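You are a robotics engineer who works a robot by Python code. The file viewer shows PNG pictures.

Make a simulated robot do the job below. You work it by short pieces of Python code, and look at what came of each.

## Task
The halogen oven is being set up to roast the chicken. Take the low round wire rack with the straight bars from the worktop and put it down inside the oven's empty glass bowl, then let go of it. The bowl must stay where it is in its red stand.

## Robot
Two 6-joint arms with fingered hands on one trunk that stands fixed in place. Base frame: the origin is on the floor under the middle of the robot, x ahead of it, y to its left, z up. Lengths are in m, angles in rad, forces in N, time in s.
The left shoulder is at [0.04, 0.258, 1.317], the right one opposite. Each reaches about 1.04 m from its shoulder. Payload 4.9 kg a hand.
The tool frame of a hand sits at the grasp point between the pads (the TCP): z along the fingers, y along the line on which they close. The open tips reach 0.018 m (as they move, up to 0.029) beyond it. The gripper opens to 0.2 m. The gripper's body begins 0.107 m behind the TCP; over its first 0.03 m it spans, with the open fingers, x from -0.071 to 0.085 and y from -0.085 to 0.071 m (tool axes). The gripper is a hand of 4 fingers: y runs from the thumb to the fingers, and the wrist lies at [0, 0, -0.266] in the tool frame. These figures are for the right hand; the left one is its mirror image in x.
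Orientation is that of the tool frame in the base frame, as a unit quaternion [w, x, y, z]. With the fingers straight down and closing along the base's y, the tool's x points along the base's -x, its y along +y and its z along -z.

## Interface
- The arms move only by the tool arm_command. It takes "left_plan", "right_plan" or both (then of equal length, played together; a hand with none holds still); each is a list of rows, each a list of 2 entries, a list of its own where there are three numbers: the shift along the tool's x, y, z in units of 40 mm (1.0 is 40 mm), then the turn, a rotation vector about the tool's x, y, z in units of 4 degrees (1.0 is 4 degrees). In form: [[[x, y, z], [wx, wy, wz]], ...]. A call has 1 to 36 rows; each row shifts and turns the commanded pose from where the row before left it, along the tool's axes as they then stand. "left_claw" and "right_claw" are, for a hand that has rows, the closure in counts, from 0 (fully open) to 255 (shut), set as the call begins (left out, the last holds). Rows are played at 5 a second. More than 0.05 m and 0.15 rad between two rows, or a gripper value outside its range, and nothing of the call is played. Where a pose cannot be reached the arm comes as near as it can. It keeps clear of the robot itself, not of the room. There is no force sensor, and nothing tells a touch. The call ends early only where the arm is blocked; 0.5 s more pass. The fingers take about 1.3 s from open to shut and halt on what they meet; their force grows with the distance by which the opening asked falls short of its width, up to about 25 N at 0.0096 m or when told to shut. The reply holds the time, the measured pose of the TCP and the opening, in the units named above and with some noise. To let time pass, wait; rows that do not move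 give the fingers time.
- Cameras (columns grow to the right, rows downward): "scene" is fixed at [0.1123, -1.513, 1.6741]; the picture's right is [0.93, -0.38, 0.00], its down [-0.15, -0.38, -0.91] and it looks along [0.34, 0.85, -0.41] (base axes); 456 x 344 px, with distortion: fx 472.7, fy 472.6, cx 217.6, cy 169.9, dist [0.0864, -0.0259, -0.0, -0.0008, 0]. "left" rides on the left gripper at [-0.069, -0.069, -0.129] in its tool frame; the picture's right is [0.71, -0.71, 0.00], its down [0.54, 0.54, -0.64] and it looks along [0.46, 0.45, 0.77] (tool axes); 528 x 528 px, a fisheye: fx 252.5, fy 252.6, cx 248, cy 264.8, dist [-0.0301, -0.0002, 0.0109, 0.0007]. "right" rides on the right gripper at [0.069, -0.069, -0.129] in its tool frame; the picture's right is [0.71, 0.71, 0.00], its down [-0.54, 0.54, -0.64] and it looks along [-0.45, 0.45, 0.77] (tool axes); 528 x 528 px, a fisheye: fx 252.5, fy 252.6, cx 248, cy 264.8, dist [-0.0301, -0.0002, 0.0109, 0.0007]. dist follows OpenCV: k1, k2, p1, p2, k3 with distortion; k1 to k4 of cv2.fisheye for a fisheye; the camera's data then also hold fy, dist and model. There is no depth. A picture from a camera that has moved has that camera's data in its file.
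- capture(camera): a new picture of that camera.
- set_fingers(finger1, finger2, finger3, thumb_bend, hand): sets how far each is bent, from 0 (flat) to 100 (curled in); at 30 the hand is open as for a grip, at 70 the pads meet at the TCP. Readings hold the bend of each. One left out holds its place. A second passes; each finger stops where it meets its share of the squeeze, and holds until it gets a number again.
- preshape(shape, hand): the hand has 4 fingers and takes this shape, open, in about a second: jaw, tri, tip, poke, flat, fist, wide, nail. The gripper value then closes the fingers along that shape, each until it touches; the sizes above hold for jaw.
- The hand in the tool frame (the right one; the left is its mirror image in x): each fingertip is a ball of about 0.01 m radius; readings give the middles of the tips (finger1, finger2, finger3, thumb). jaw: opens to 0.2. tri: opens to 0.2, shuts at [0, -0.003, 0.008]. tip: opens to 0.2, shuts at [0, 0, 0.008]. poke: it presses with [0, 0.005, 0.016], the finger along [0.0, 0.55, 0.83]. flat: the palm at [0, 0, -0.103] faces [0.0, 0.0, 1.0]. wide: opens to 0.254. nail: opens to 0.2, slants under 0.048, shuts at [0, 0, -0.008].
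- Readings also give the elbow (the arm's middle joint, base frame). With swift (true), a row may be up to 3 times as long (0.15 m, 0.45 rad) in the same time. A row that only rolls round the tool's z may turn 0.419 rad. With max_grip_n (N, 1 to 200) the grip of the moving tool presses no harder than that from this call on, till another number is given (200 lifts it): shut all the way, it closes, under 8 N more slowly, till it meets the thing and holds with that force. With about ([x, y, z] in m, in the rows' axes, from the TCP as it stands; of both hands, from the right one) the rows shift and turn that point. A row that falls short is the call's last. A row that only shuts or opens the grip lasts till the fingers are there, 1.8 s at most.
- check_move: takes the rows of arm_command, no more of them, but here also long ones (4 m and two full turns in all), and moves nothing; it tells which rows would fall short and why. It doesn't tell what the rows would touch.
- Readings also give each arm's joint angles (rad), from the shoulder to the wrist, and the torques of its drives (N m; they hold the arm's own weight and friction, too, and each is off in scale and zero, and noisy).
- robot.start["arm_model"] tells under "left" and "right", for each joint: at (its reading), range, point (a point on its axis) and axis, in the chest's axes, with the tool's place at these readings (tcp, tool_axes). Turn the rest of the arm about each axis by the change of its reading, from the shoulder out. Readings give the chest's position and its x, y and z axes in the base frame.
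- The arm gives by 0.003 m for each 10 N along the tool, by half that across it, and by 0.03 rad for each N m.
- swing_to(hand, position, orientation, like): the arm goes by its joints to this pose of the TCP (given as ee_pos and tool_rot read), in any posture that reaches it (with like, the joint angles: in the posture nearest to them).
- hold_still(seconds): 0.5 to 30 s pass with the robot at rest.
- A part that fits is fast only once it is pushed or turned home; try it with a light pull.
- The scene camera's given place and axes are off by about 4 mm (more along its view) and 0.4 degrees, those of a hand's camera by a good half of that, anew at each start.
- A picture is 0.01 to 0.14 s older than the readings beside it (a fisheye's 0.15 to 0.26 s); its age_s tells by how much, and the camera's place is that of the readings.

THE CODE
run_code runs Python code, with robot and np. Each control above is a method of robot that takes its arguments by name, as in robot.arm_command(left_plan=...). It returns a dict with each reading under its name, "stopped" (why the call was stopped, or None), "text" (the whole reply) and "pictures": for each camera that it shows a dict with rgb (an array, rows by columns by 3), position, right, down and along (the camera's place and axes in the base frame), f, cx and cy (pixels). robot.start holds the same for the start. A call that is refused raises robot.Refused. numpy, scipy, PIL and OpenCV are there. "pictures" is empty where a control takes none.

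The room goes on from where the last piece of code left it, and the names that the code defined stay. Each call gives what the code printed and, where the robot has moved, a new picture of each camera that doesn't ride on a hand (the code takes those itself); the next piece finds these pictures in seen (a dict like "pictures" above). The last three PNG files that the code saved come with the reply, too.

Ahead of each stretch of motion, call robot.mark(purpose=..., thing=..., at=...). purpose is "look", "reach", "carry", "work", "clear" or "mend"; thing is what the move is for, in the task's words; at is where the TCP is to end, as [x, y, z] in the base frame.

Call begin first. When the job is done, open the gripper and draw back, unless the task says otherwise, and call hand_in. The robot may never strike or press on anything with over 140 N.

Request:
begin()

```text
The code runs in /workdir/runs/start0.
clock: 0.0
left_ee_pos: [0.328, 0.3642, 1.2782]
left_tool_rot: [0.0, 0.0, 1.0, -0.001]
left_finger_gap: 0.2
left_shape: jaw
left_bend: [30.0, 30.0, 30.0, 30.0]
left_fingertips: [[-0.11, -0.0004, 0.0083], [0.0001, 0.1099, 0.0082], [0.11, -0.0002, 0.0079], [0.0, -0.11, 0.0088]]
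left_joint angles: [0.419, 2.278, 0.0, 2.281, -1.333, 1.801, -1.613]
left_joint torques: [7.45, 14.27, 0.95, -11.95, -0.14, -0.13, -0.07]
left_elbow: [-0.0282, 0.5405, 1.5535]
right_ee_pos: [0.4401, -0.5013, 1.278]
right_tool_rot: [0.0, 0.259, 0.966, 0.0]
right_finger_gap: 0.1999
right_shape: jaw
right_bend: [30.0, 30.0, 30.0, 30.0]
right_fingertips: [[0.1095, -0.0002, 0.0084], [0.0002, 0.1087, 0.0082], [-0.109, -0.0004, 0.0079], [0.0003, -0.1103, 0.0077]]
right_joint angles: [0.122, 2.199, 0.0, 1.836, -1.525, 1.862, 1.717]
right_joint torques: [13.7, 16.96, 0.01, -6.92, -0.09, -0.01, -0.06]
right_elbow: [0.0457, -0.5589, 1.5388]
chest position: [0.0011, -0.0003, 1.3163]
chest axes: [[1.0, 0.0, 0.0], [0.0, 1.0, 0.0], [0.0, 0.0, 1.0]]
at 0 s; pictures: scene
```

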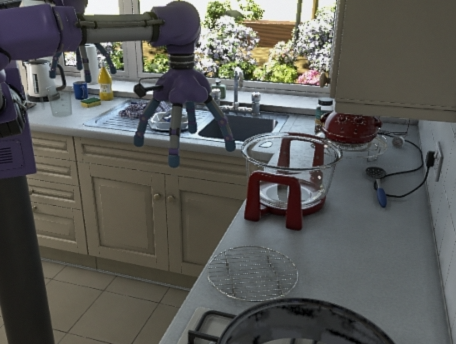

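```python
from PIL import Image
import cv2, json
print(robot.start.keys())
print(robot.start['arm_model'])
P={}
for c in ['scene','left','right']:
    r=robot.capture(camera=c)
    p=r['pictures'][c]; P[c]=p
    print(c,{k:v for k,v in p.items() if k!='rgb'})
    Image.fromarray(p['rgb']).resize((p['rgb'].shape[1]*(3 if c=='scene' else 2),p['rgb'].shape[0]*(3 if c=='scene' else 2)),Image.BICUBIC).save(f'{c}0.png')
```

```text
dict_keys(['stopped', 'text', 'clock', 'left_ee_pos', 'left_tool_rot', 'left_finger_gap', 'left_shape', 'left_bend', 'left_fingertips', 'left_joint angles', 'left_joint torques', 'left_elbow', 'right_ee_pos', 'right_tool_rot', 'right_finger_gap', 'right_shape', 'right_bend', 'right_fingertips', 'right_joint angles', 'right_joint torques', 'right_elbow', 'chest position', 'chest axes', 'pictures', 'arm_model'])
{'left': {'at': [0.41818, 2.27783, 0.0, 2.28062, -1.33343, 1.80135, -1.61321], 'range': [[-1.15192, 2.96706], [-0.40143, 2.56563], [0.0, 0.0], [0.03491, 2.51327], [-2.86234, 2.86234], [-2.86234, 2.86234], [-3.00197, 3.00197]], 'point': [[0.04, 0.1816, 0.0], [0.04, 0.2581, 0.0], [0.0105, 0.3432, 0.0665], [-0.0285, 0.5418, 0.2348], [0.0946, 0.4976, 0.2482], [0.3286, 0.3636, 0.2269], [0.3286, 0.3635, 0.1719]], 'axis': [[0.0, -1.0, 0.0], [0.9138, 0.0, 0.4062], [0.0, 0.0, 0.0], [0.3088, 0.6495, -0.6948], [-0.865, 0.4955, 0.0788], [-0.0369, 0.8655, 0.4996], [0.0003, 0.0007, 1.0]], 'slides': [False, False, False, False, False, False, False], 'tcp': [0.3285, 0.3634, -0.0388], 'tool_axes': [[-1.0, -0.0003, 0.0003], [-0.0003, 1.0, -0.0007], [-0.0003, -0.0007, -1.0]]}, 'right': {'at': [0.12182, 2.19859, 0.0, 1.83521, -1.52472, 1.86157, 1.71688], 'range': [[-1.15192, 2.96706], [-0.40143, 2.56563], [0.0, 0.0], [0.03491, 2.51327], [-2.86234, 2.86234], [-2.86234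, 2.86234], [-3.00197, 3.00197]], 'point': [[0.04, -0.1817, 0.0], [0.04, -0.2581, 0.0], [0.032, -0.3487, 0.0653], [0.0459, -0.5601, 0.2215], [0.1765, -0.5588, 0.2365], [0.4407, -0.5016, 0.227], [0.4407, -0.5015, 0.172]], 'axis': [[0.0, -1.0, 0.0], [-0.9926, 0.0, -0.1214], [0.0, 0.0, 0.0], [-0.0983, 0.5874, 0.8033], [0.9767, 0.2115, -0.0352], [0.3197, 0.805, -0.4997], [-0.0001, 0.0006, -1.0]], 'slides': [False, False, False, False, False, False, False], 'tcp': [0.4407, -0.5014, -0.0387], 'tool_axes': [[-0.8657, 0.5006, 0.0004], [0.5006, 0.8657, 0.0005], [-0.0001, 0.0006, -1.0]]}}
scene {'position': array([ 0.1123, -1.513 ,  1.6741]), 'right': array([ 0.926 , -0.3775,  0.    ]), 'down': array([-0.1537, -0.3771, -0.9133]), 'along': array([ 0.3448,  0.8458, -0.4072]), 'f': 472.7, 'cx': 217.6, 'cy': 169.9, 'fy': 472.6, 'dist': array([ 0.0864, -0.0259, -0.    , -0.0008,  0.    ]), 'model': 'radial', 'age_s': 0.035}
left {'position': array([0.3971, 0.2952, 1.4076]), 'right': array([-0.7068, -0.7075,  0.001 ]), 'down': array([-0.541 ,  0.5414,  0.6437]), 'along': array([-0.4559,  0.4544, -0.7653]), 'f': 252.5, 'cx': 248.0, 'cy': 264.8, 'fy': 252.6, 'dist': array([-0.0301, -0.0002,  0.0109,  0.0007]), 'model': 'fisheye', 'age_s': 0.174}
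right {'position': array([ 0.347 , -0.528 ,  1.4075]), 'right': array([-0.2585,  0.966 ,  0.0011]), 'down': array([0.7392, 0.1971, 0.644 ]), 'along': array([ 0.6219,  0.1672, -0.7651]), 'f': 252.5, 'cx': 248.0, 'cy': 264.8, 'fy': 252.6, 'dist': array([-0.0301, -0.0002,  0.0109,  0.0007]), 'model': 'fisheye', 'age_s': 0.226}
at 0 s; pictures: scene0.png, left0.png, right0.png
```

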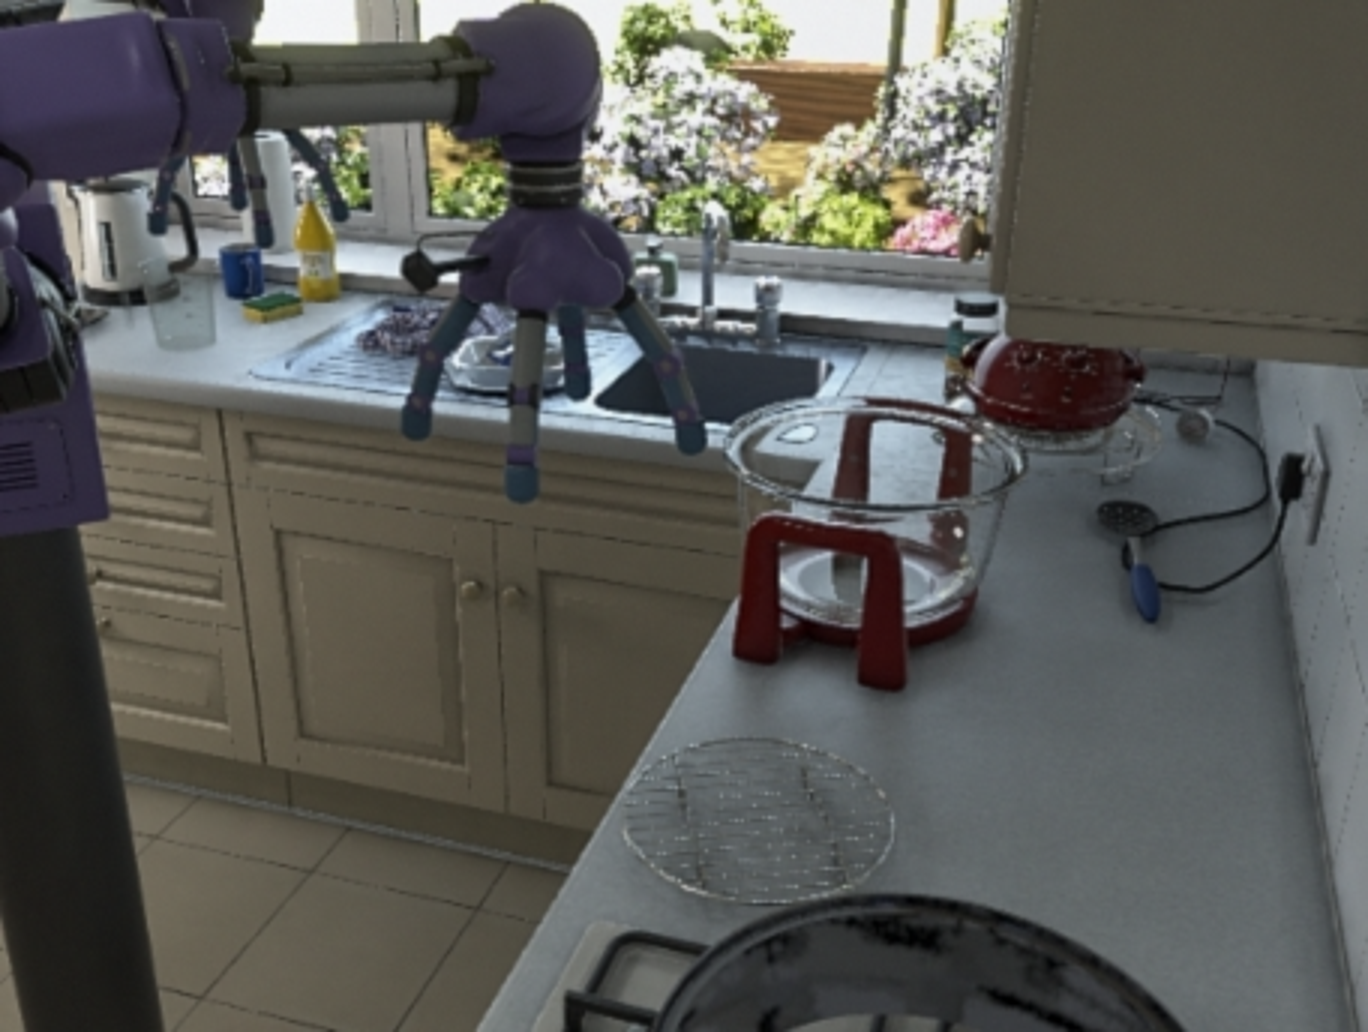

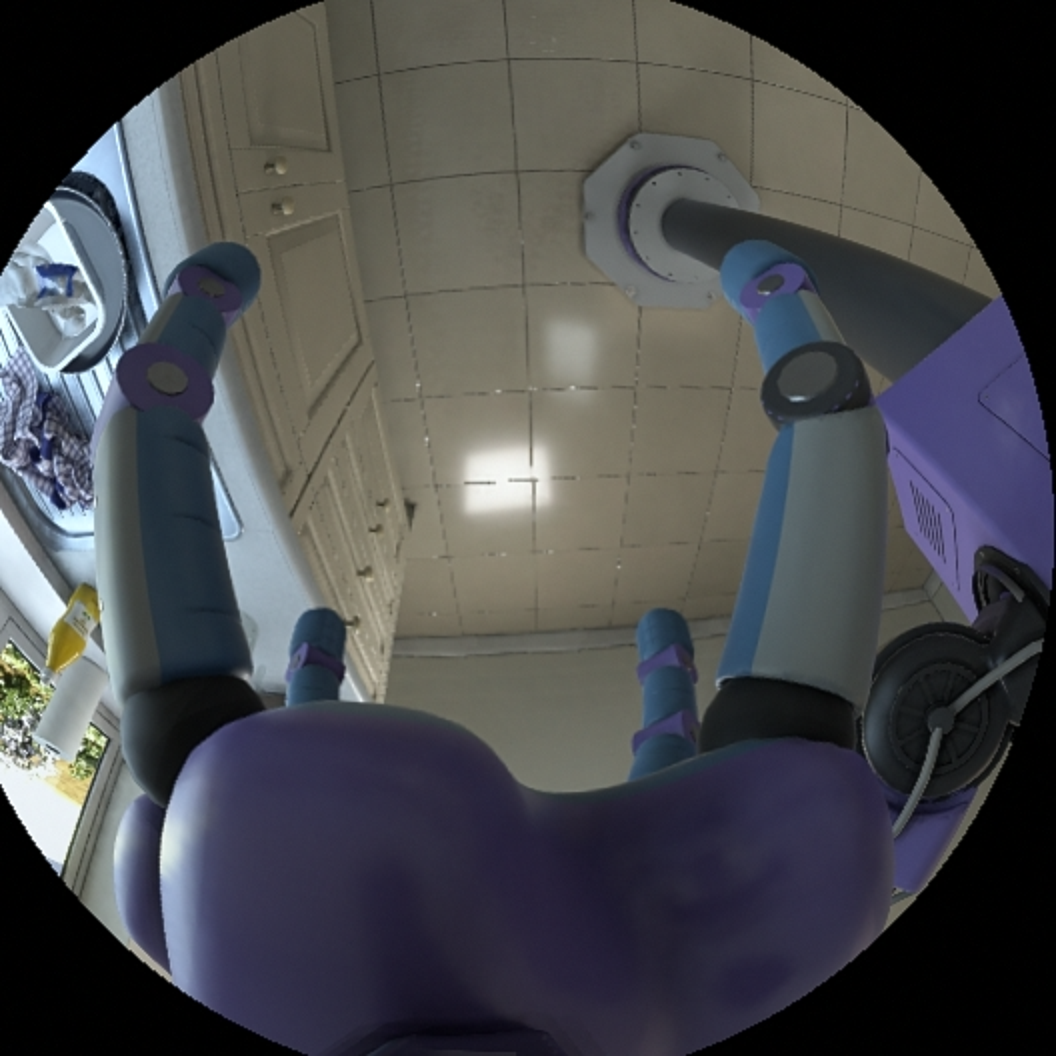

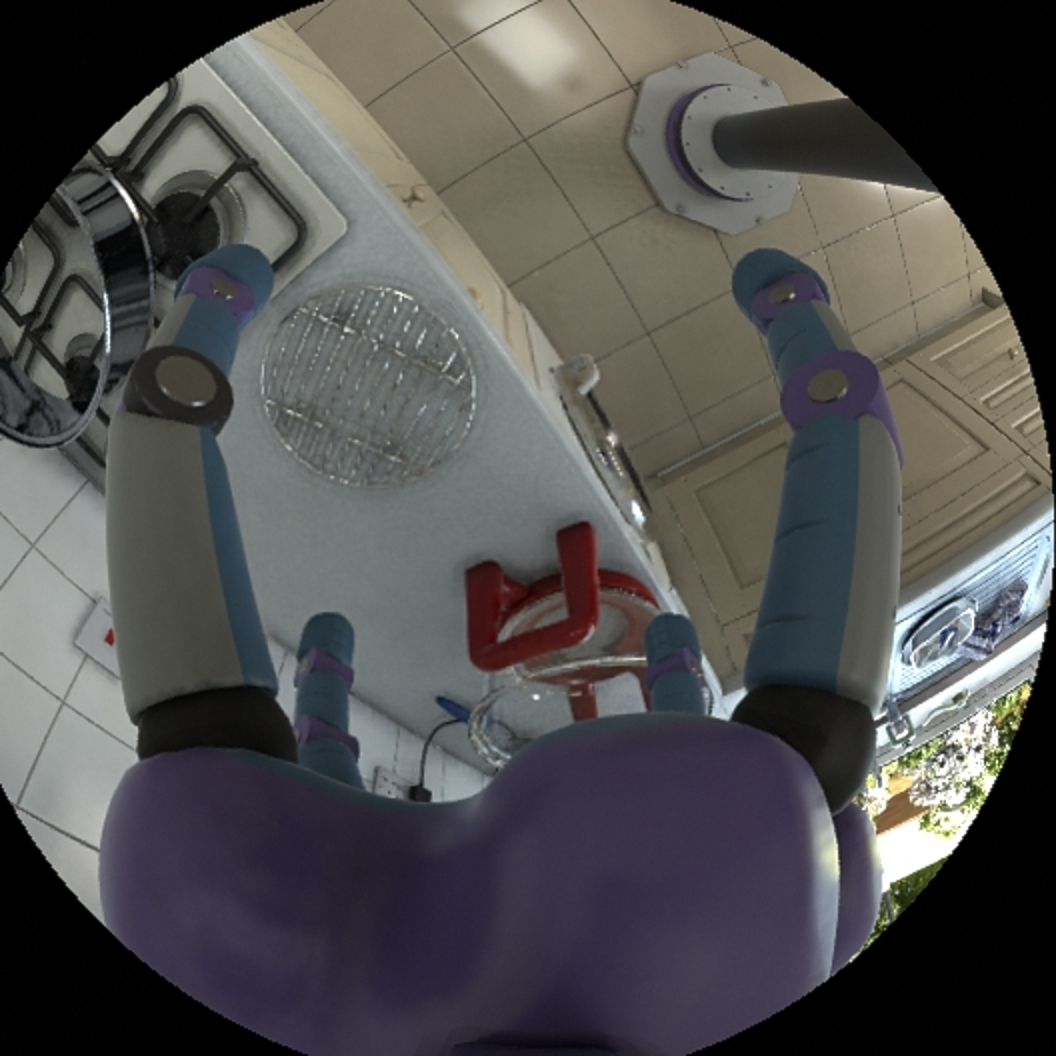

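```python
def cap(c,n=8):
    ims=[];ps=[]
    for i in range(n):
        p=robot.capture(camera=c)['pictures'][c]; ims.append(p['rgb'].astype(float)); ps.append(p)
    p=dict(p); p['rgb']=np.mean(ims,0).round().astype(np.uint8)
    for k in ['position','right','down','along']: p[k]=np.mean([q[k] for q in ps],0)
    return p
def ray(p,uv):
    uv=np.array(uv,float).reshape(-1,1,2)
    K=np.array([[p['f'],0,p['cx']],[0,p['fy'],p['cy']],[0,0,1]])
    if p['model']=='fisheye': n=cv2.fisheye.undistortPoints(uv,K,np.array(p['dist']))
    else: n=cv2.undistortPoints(uv,K,np.array(p['dist']))
    n=n.reshape(-1,2)
    d=n[:,:1]*p['right']+n[:,1:]*p['down']+p['along']
    return d/np.linalg.norm(d,axis=1,keepdims=True)
def proj(p,X):
    X=np.array(X,float).reshape(-1,3)-p['position']
    C=np.stack([X@p['right'],X@p['down'],X@p['along']],1)
    K=np.array([[p['f'],0,p['cx']],[0,p['fy'],p['cy']],[0,0,1]])
    if p['model']=='fisheye':
        r=np.hypot(C[:,0],C[:,1]);th=np.arctan2(r,C[:,2]);k=p['dist']
        td=th*(1+k[0]*th**2+k[1]*th**4+k[2]*th**6+k[3]*th**8)
        return np.stack([p['f']*td*C[:,0]/r+p['cx'],p['fy']*td*C[:,1]/r+p['cy']],1)
    return cv2.projectPoints(C.reshape(-1,1,3),np.zeros(3),np.zeros(3),K,np.array(p['dist']))[0].reshape(-1,2)
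def onz(p,uv,z):
    d=ray(p,uv); t=(z-p['position'][2])/d[:,2]
    return p['position']+d*t[:,None]
def tri(pus):
    A=np.zeros((3,3));b=np.zeros(3)
    for p,uv in pus:
        d=ray(p,uv)[0];M=np.eye(3)-np.outer(d,d);A+=M;b+=M@p['position']
    X=np.linalg.solve(A,b)
    return X,[np.round(proj(p,X)[0]-uv,1) for p,uv in pus]
def crop(p,x0,y0,x1,y1,s,name,pts=None,gain=1.0,grid=True):
    im=np.clip(p['rgb'][y0:y1,x0:x1].astype(float)*gain,0,255).astype(np.uint8)
    im=cv2.resize(im,None,fx=s,fy=s,interpolation=cv2.INTER_CUBIC)
    if grid:
        for x in range((x0//10+1)*10,x1,10):
            X=int((x-x0+.5)*s);cv2.line(im,(X,0),(X,8),(255,255,0),1);cv2.putText(im,str(x),(X-12,20),0,0.4,(255,255,0),1)
        for y in range((y0//10+1)*10,y1,10):
            Y=int((y-y0+.5)*s);cv2.line(im,(0,Y),(8,Y),(255,255,0),1);cv2.putText(im,str(y),(10,Y+4),0,0.4,(255,255,0),1)
    if pts is not None:
        for col,pp in pts:
            for u,v in pp:
                if np.isfinite(u) and abs(u)<5000 and abs(v)<5000: cv2.circle(im,(int((u-x0+.5)*s),int((v-y0+.5)*s)),2,col,-1)
    Image.fromarray(im).save(name)
S0=cap('scene');R0=cap('right')
crop(S0,195,230,315,315,10,'a.png',gain=1.4)
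crop(R0,120,130,250,255,9,'b.png',gain=1.3)
crop(S0,230,105,400,240,8,'c.png',gain=1.4)
```

```text
at 0 s; pictures: a.png, b.png, c.png
```

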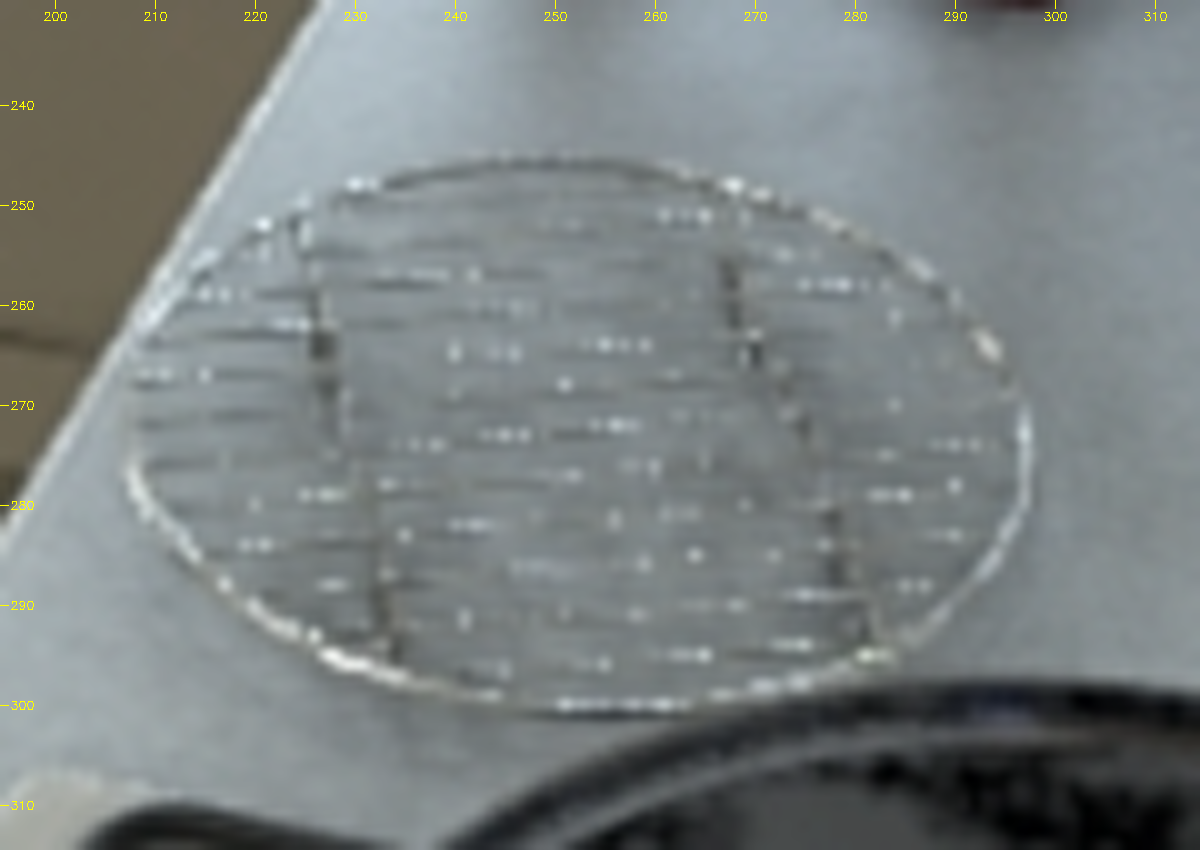

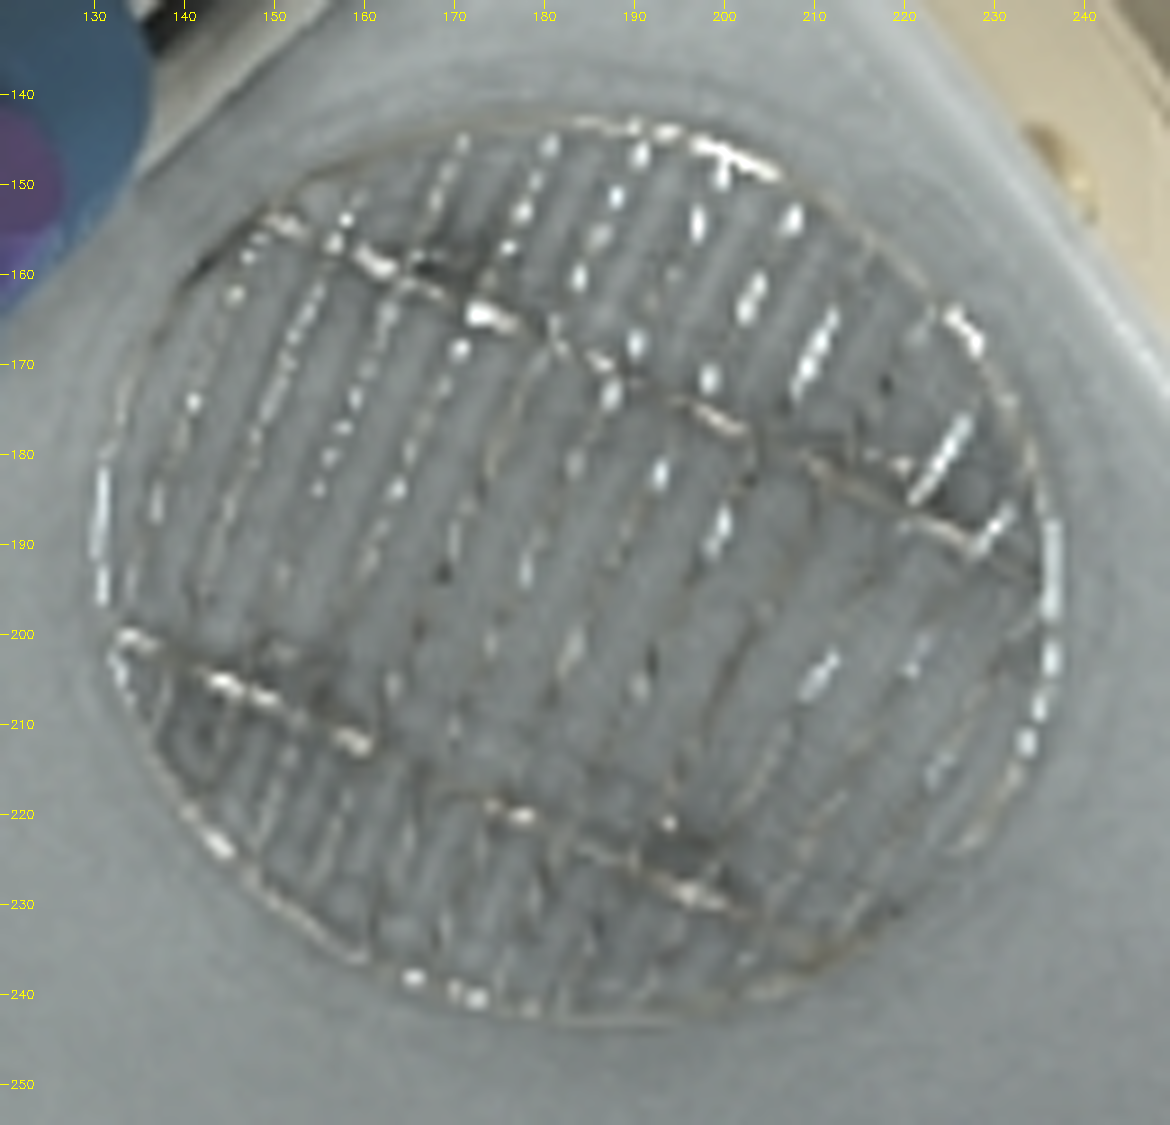

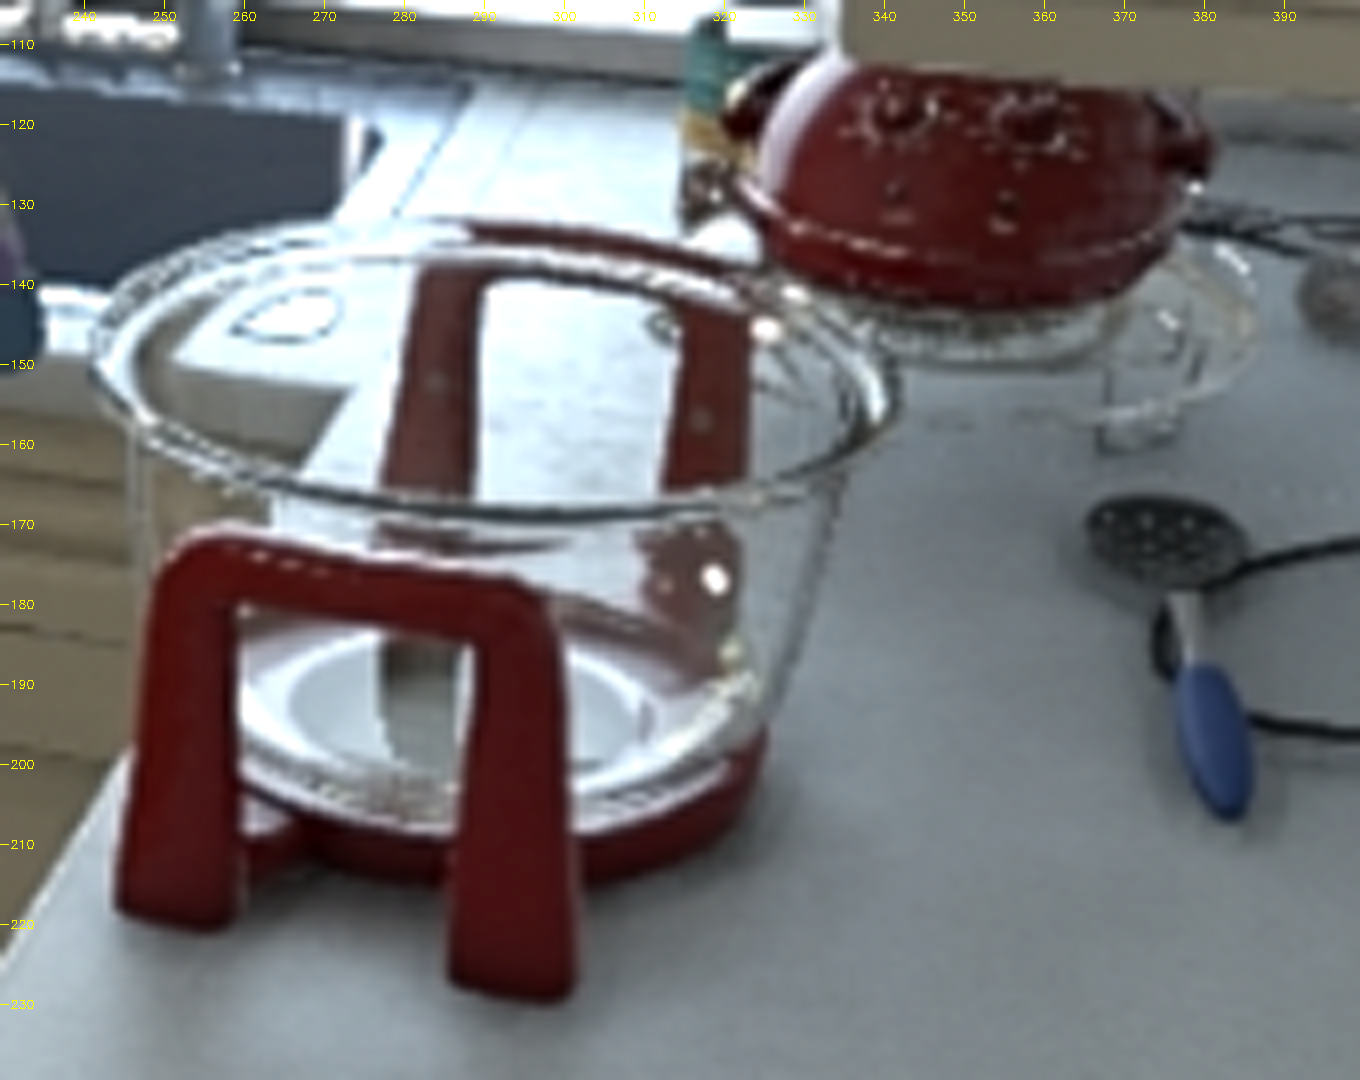

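```python
from scipy.optimize import least_squares
def c2p(pts,x0,y0,s): return np.array([[x/s+x0-.5,y/s+y0-.5] for x,y in pts])
ringS=c2p([(550,163),(440,172),(360,185),(265,225),(205,265),(150,320),(131,470),(185,545),(260,608),(345,660),(480,695),(620,708),(780,686),(880,655),(985,572),(1025,440),(988,345),(920,268),(825,220),(735,186)],195,230,10)
ringR=c2p([(600,124),(665,132),(735,157),(870,240),(963,330),(1010,410),(1050,550),(1050,660),(1027,742),(970,840),(860,935),(770,990),(620,1022),(477,998),(413,977),(300,920),(217,842),(122,675),(102,590),(102,500),(122,400),(200,270),(330,175),(470,132)],120,130,9)
def fitring(obs,x0):
    def f(x):
        out=[]
        for p,uv in obs:
            X=onz(p,uv,x[2]); 
            th=np.arctan2(X[:,1]-x[1],X[:,0]-x[0])
            tt=np.linspace(0,2*np.pi,1500)
            C=proj(p,np.stack([x[0]+x[3]*np.cos(tt),x[1]+x[3]*np.sin(tt),x[2]+0*tt],1))
            d=np.linalg.norm(uv[:,None]-C[None],axis=2).min(1)
            out+=list(d*np.sign(np.hypot(X[:,0]-x[0],X[:,1]-x[1])-x[3]))
        return out
    s=least_squares(f,x0,diff_step=1e-3); return s.x,np.round(s.fun,1)
print(fitring([(S0,ringS),(R0,ringR)],[0.5,-0.6,0.92,0.11]))
for z in [0.88,0.9,0.92,0.94]:
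    for p,uv in [(S0,ringS),(R0,ringR)]:
        X=onz(p,uv,z); s=least_squares(lambda x:np.hypot(X[:,0]-x[0],X[:,1]-x[1])-x[2],[.5,-.6,.1]);print(z,s.x.round(4),np.std(s.fun).round(4))
crop(R0,210,245,370,395,8,'b.png',gain=1.3)
```

```text
(array([ 0.58440509, -0.60695461,  0.9367405 ,  0.11560431]), array([-0.6, -0.4,  0.4,  0.7,  1.2,  2.4,  3.1,  1.9,  1.5,  1.8,  1.1,
        0.8, -0.1, -0.1, -1.2, -2.6, -2.4, -1.3, -1.5, -1. , -1.1, -0.8,
       -1.1, -1.5, -0.8, -0.8, -0.5,  0.1,  0.1,  0.2, -0. ,  1.3,  2. ,
        1.2,  1.1,  1.4,  0.9,  0.3,  0.3, -0.1,  0. , -0.4, -1.2, -1.6]))
0.88 [ 0.6134 -0.537   0.1245] 0.001
0.88 [ 0.6165 -0.6168  0.13  ] 0.0009
0.9 [ 0.6008 -0.5616  0.1214] 0.001
0.9 [ 0.6063 -0.6134  0.125 ] 0.0009
0.92 [ 0.5882 -0.5861  0.1183] 0.001
0.92 [ 0.5961 -0.6101  0.1201] 0.0009
0.94 [ 0.5755 -0.6107  0.1151] 0.0009
0.94 [ 0.5858 -0.6067  0.1152] 0.0008
at 0 s; pictures: b.png
```

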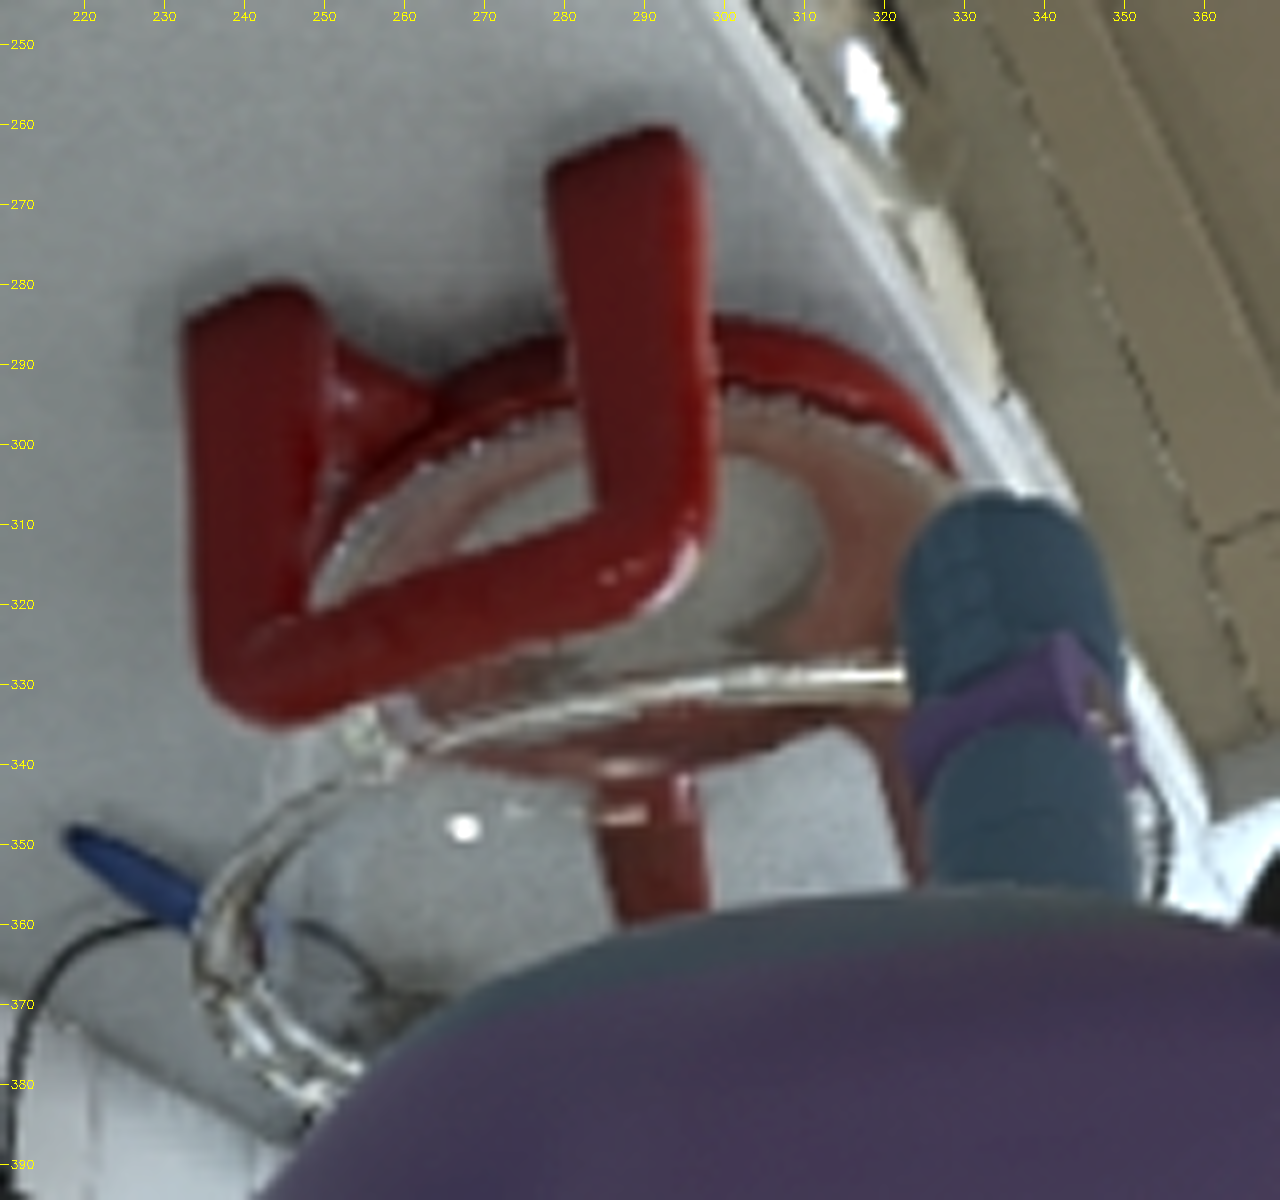

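```python
print(tri([(S0,(244.5,218.5)),(R0,(293.5,260.5))]))
print(tri([(S0,(257,221)),(R0,(278.5,265.5))]))
print(tri([(S0,(285.5,227.5)),(R0,(246,280))]))
print(tri([(S0,(299,229.5)),(R0,(232.5,285))]))
print('spoon',tri([(S0,(383,206.5)),(R0,(218,348.5))]))
rimS=c2p([(90,358),(115,310),(180,262),(280,232),(400,218),(560,222),(700,250),(800,285),(870,330),(901,385),(880,435),(820,475),(720,507),(560,523),(400,513),(260,484),(160,440),(110,400)],230,105,8)
rimR=c2p([(192,960),(210,890),(260,828),(330,785),(430,738),(560,700),(700,677),(880,667),(1150,790),(1172,860),(215,1030),(270,1095)],210,245,8)
print(fitring([(S0,rimS),(R0,rimR)],[0.8,-0.3,1.1,0.16]))
for z in [1.06,1.08,1.10,1.12,1.14]:
    for p,uv in [(S0,rimS),(R0,rimR)]:
        X=onz(p,uv,z); s=least_squares(lambda x:np.hypot(X[:,0]-x[0],X[:,1]-x[1])-x[2],[.8,-.3,.1]);print(z,s.x.round(4),np.std(s.fun).round(4))
# top-down rectified view
def topdown(p,z,x0,x1,y0,y1,res,name=None,gain=1.3):
    xs=np.arange(x1,x0,-res);ys=np.arange(y1,y0,-res)
    XX,YY=np.meshgrid(xs,ys,indexing='ij')
    uv=proj(p,np.stack([XX.ravel(),YY.ravel(),np.full(XX.size,z)],1)).reshape(*XX.shape,2).astype(np.float32)
    im=cv2.remap(p['rgb'],uv[...,0],uv[...,1],cv2.INTER_CUBIC)
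    im=np.clip(im*float(gain),0,255).astype(np.uint8)
    st=0.05 if x1-x0>0.4 else 0.02
    for x in np.arange(np.ceil(x0/st)*st,x1,st):
        Y=int((x1-x)/res);cv2.line(im,(0,Y),(10,Y),(255,255,0),1);cv2.putText(im,'%.2f'%x,(12,Y+4),0,0.4,(255,255,0),1)
    for y in np.arange(np.ceil(y0/st)*st,y1,st):
        X=int((y1-y)/res);cv2.line(im,(X,0),(X,10),(255,255,0),1);cv2.putText(im,'%.2f'%y,(X-20,22),0,0.4,(255,255,0),1)
    if name: Image.fromarray(im).save(name)
    return im
topdown(R0,0.937,0.44,0.73,-0.75,-0.46,0.0003,'a.png')
topdown(S0,0.91,0.2,1.4,-1.1,0.3,0.0012,'b.png')
```

```text
(array([ 0.70029529, -0.3115717 ,  0.91081427]), [array([ 1.2, -1.1]), array([ 0.5, -2. ])])
(array([ 0.72772584, -0.34347801,  0.91154603]), [array([ 0.8, -0.8]), array([ 0.3, -1.3])])
(array([ 0.79346513, -0.41252903,  0.91366644]), [array([ 1.3, -1.4]), array([ 0.4, -2.2])])
(array([ 0.82130098, -0.44357407,  0.91619322]), [array([ 0.9, -1. ]), array([ 0.2, -1.5])])
spoon (array([ 1.14987799, -0.4266307 ,  0.92361291]), [array([ 0.7, -1.5]), array([ 0. , -1.5])])
(array([ 0.8905732 , -0.25254282,  1.10055786,  0.16433032]), array([ 1.3, -0.4, -0.1,  0.1,  0.2,  0.3, -0.2, -0.4, -0.8, -0.9, -0.2,
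        0.4,  1. ,  1.4,  1.5,  1.8,  1.6,  1.6, -0.5, -0.8, -0.4, -0.9,
       -0.7, -0.8, -1. , -0.5, -1.8,  0.6,  0.9,  3.3]))
1.06 [ 0.9404 -0.1662  0.1789] 0.0032
1.06 [ 0.9724 -0.213   0.1907] 0.0038
1.08 [ 0.9134 -0.21    0.1731] 0.0031
1.08 [ 0.9364 -0.2312  0.1797] 0.0036
1.1 [ 0.8865 -0.2539  0.1672] 0.003
1.1 [ 0.9004 -0.2493  0.1687] 0.0034
1.12 [ 0.8595 -0.2978  0.1614] 0.0029
1.12 [ 0.8644 -0.2674  0.1577] 0.0032
1.14 [ 0.8325 -0.3416  0.1556] 0.0028
1.14 [ 0.8284 -0.2856  0.1468] 0.0029
at 0 s; pictures: a.png, b.png
```

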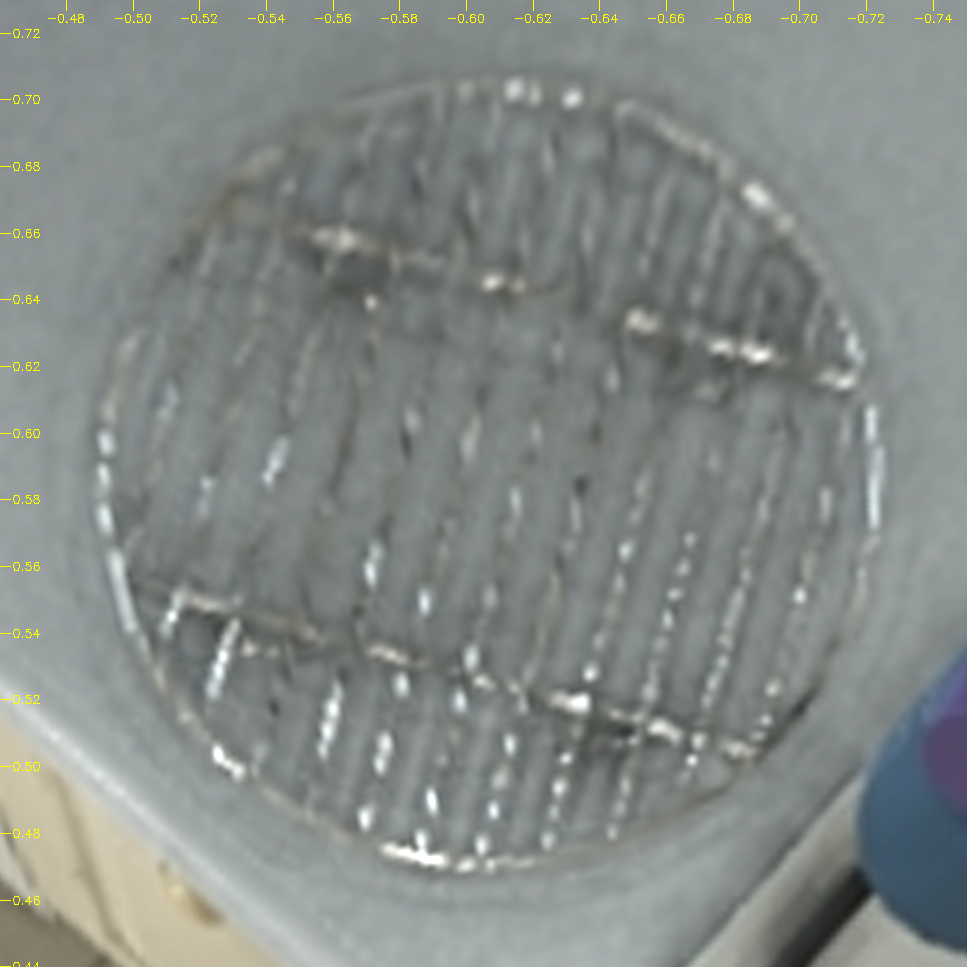

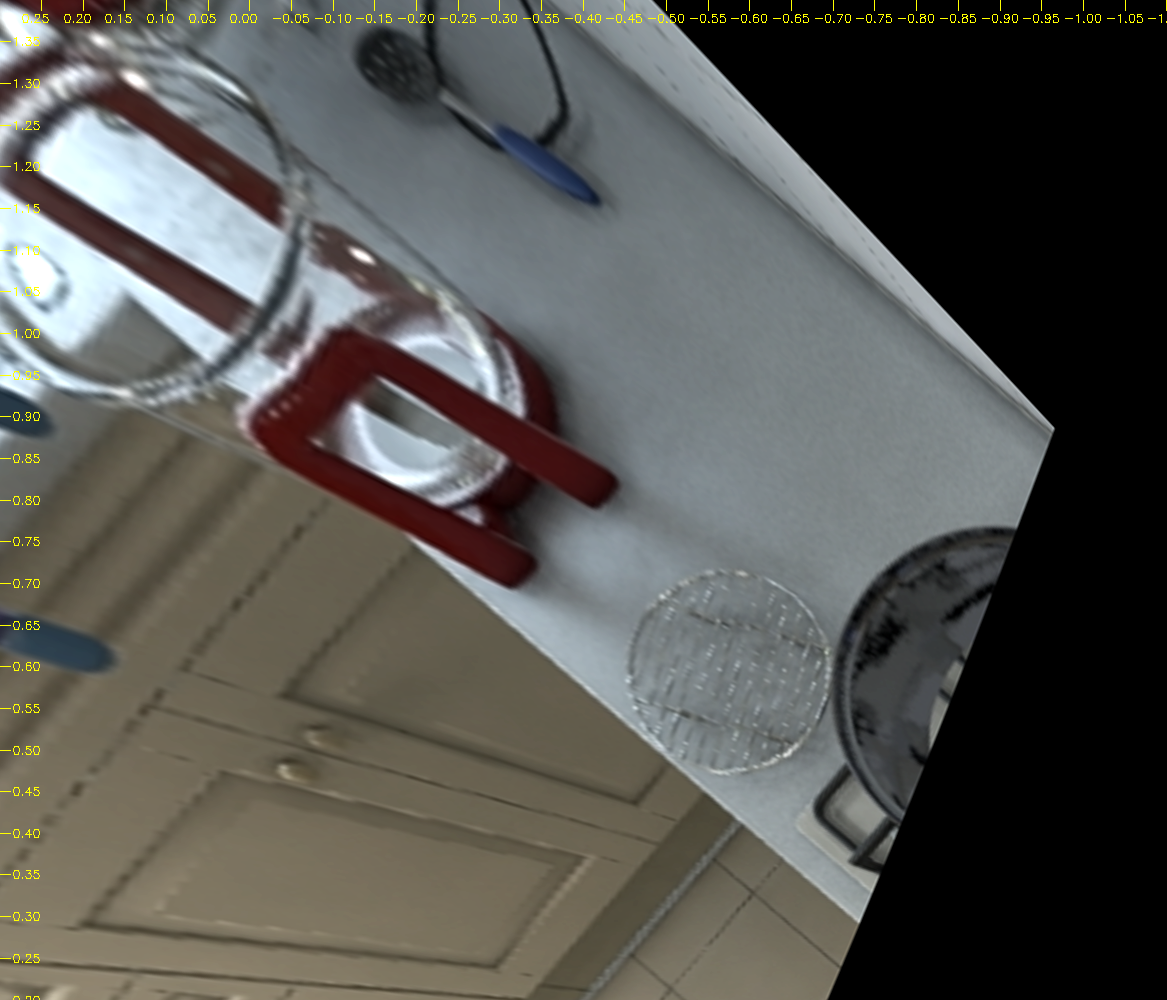

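```python
L0=cap('left')
crop(R0,70,110,150,230,9,'a.png',gain=1.6)
crop(L0,70,110,150,230,9,'b.png',gain=1.6)
crop(S0,120,50,250,175,9,'c.png',gain=1.6)
from scipy.spatial.transform import Rotation as Rot
AM=robot.start['arm_model']['right']; CH=np.array(robot.start['chest position'])
def fk(q,full=False):
    R=np.eye(3);t=np.zeros(3);pts=[]
    for i in range(7):
        ax=np.array(AM['axis'][i],float);pt=np.array(AM['point'][i])
        pts.append(R@pt+t+CH)
        if np.linalg.norm(ax)<.5: continue
        Ri=Rot.from_rotvec(ax/np.linalg.norm(ax)*(q[i]-AM['at'][i])).as_matrix()
        t=t+R@(pt-Ri@pt);R=R@Ri
    T=R@np.array(AM['tcp'])+t+CH; A=R@np.array(AM['tool_axes']).T
    return (T,A,np.array(pts)) if full else (T,A)
q0=np.array(robot.start['right_joint angles']);print(fk(q0))
for e in [0.035,0.1,0.2,0.3,0.4,0.5,0.6,0.8]:
    q=q0.copy();q[3]=e;T,A,pts=fk(q,True);print(e,np.linalg.norm(pts[5]-pts[1]).round(4))
```

```text
(array([ 0.44156058, -0.50154163,  1.27758332]), array([[-8.65829637e-01,  5.00375313e-01, -6.71109572e-04],
       [ 5.00375568e-01,  8.65829972e-01, -2.09326885e-05],
       [ 5.83662374e-04, -3.23290824e-04, -9.99999960e-01]]))
0.035 0.772
0.1 0.7732
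0.2 0.7736
0.3 0.7721
0.4 0.7686
0.5 0.7632
0.6 0.7559
0.8 0.7357
at 0 s; pictures: a.png, b.png, c.png
```

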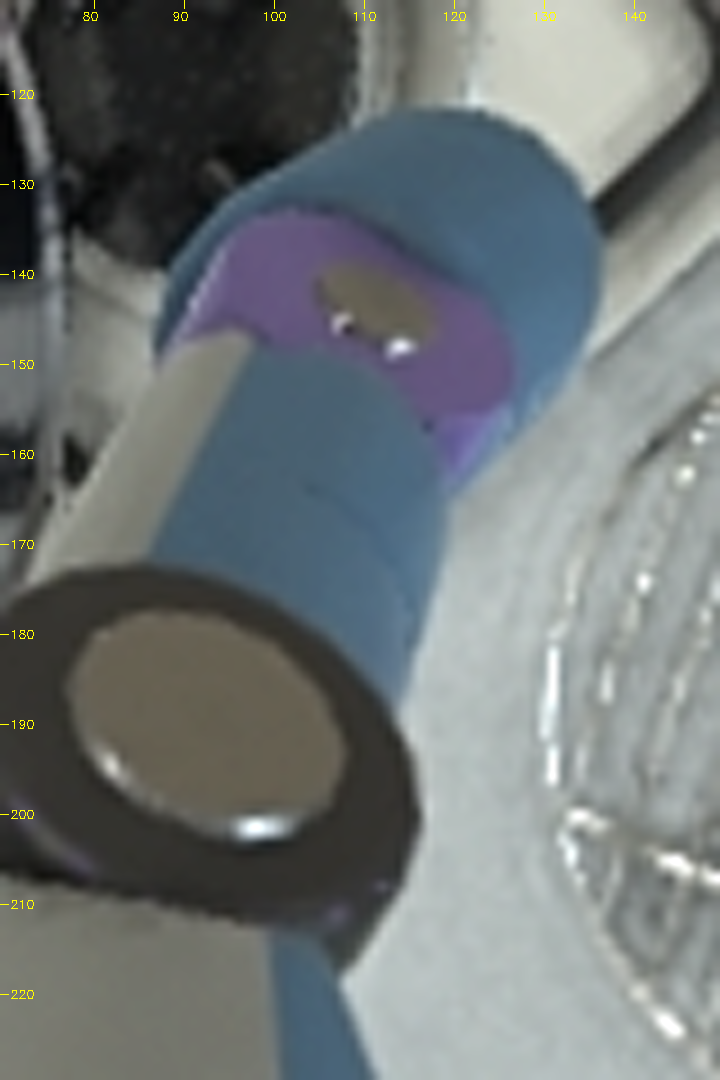

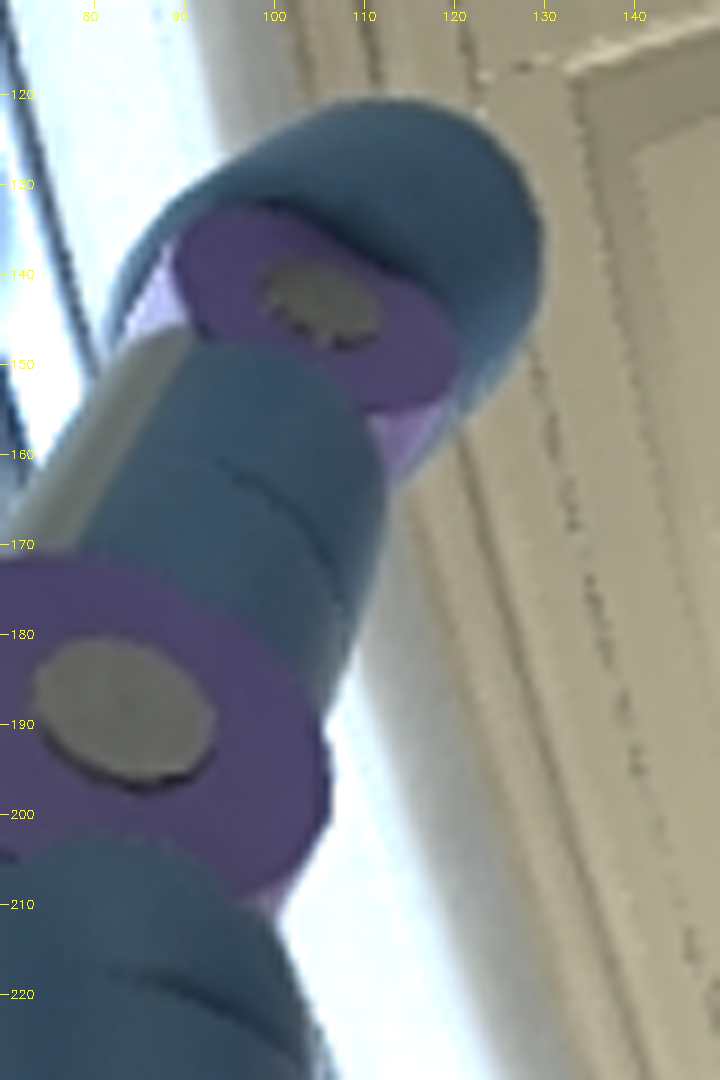

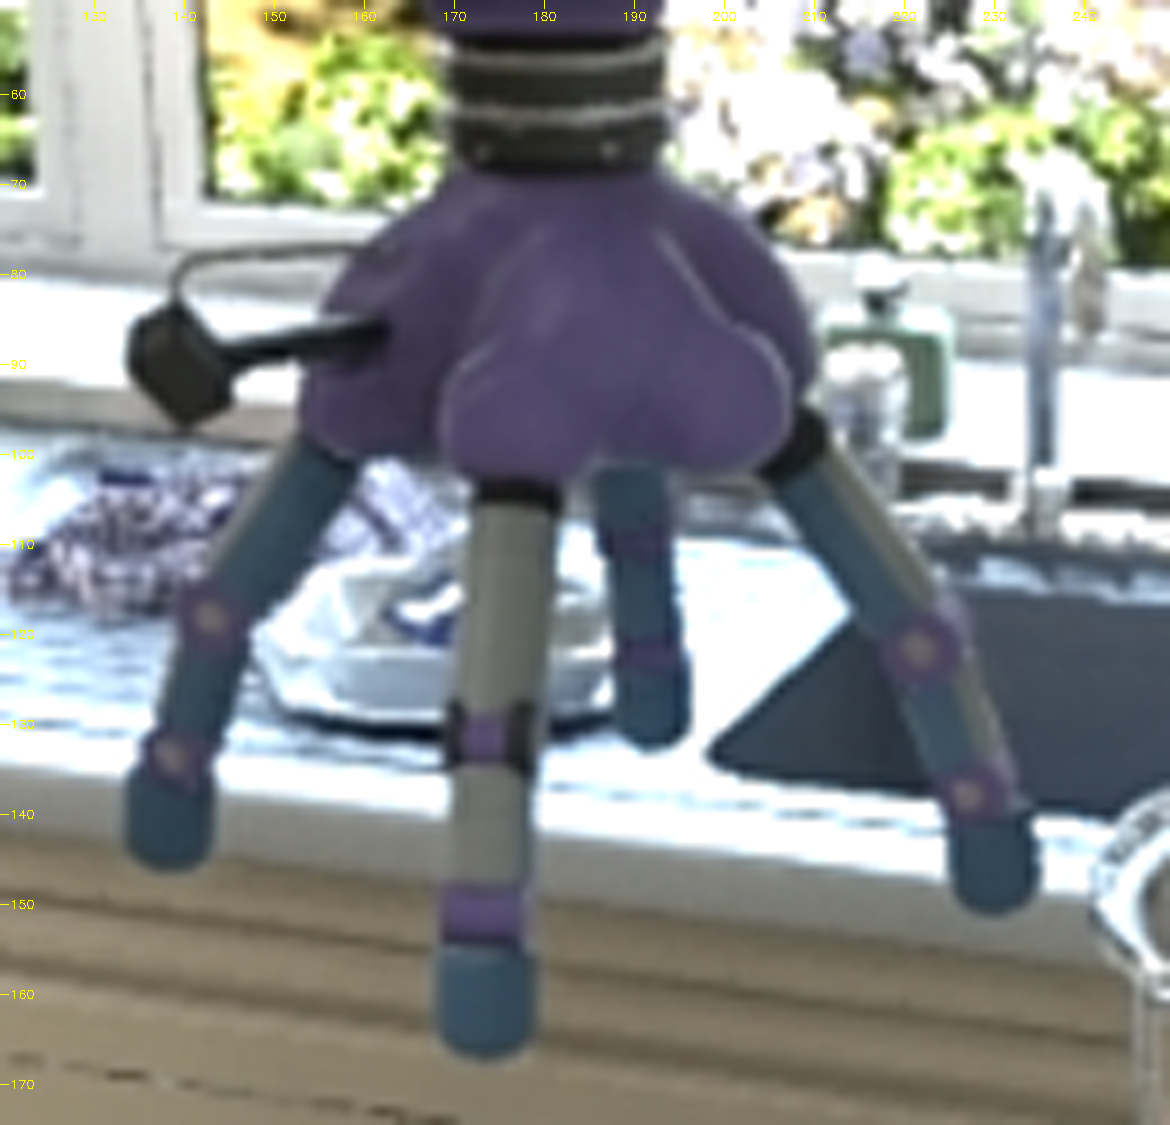

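```python
def Rq(q): return Rot.from_quat([q[1],q[2],q[3],q[0]]).as_matrix()
st=robot.start
for h in ['right','left']:
    R=Rq(st[h+'_tool_rot']);T=np.array(st[h+'_ee_pos'])
    tips=T+np.array(st[h+'_fingertips'])@R.T
    print(h,proj(S0,tips).round(1))
    if h=='right': tipsR=tips
    else: tipsL=tips
print('hand cam tips',proj(R0,tipsR).round(1))
S0=cap('scene',30)
crop(S0,120,100,250,175,10,'a.png',pts=[((255,0,0),proj(S0,tipsR))],gain=1.6)
crop(S0,235,125,350,235,11,'b.png',gain=1.5)
crop(S0,35,30,135,100,12,'c.png',pts=[((255,0,0),proj(S0,tipsL))],gain=1.6)
```

```text
right [[140.3 141.6]
 [193.1 129. ]
 [230.1 146. ]
 [174.7 161.4]]
left [[113.6  70.6]
 [ 80.5  67. ]
 [ 54.   74.8]
 [ 88.9  79. ]]
hand cam tips [[382.6 138.3]
 [334.2 313.1]
 [164.5 313.7]
 [116.4 136.8]]
at 0 s; pictures: a.png, b.png, c.png
```

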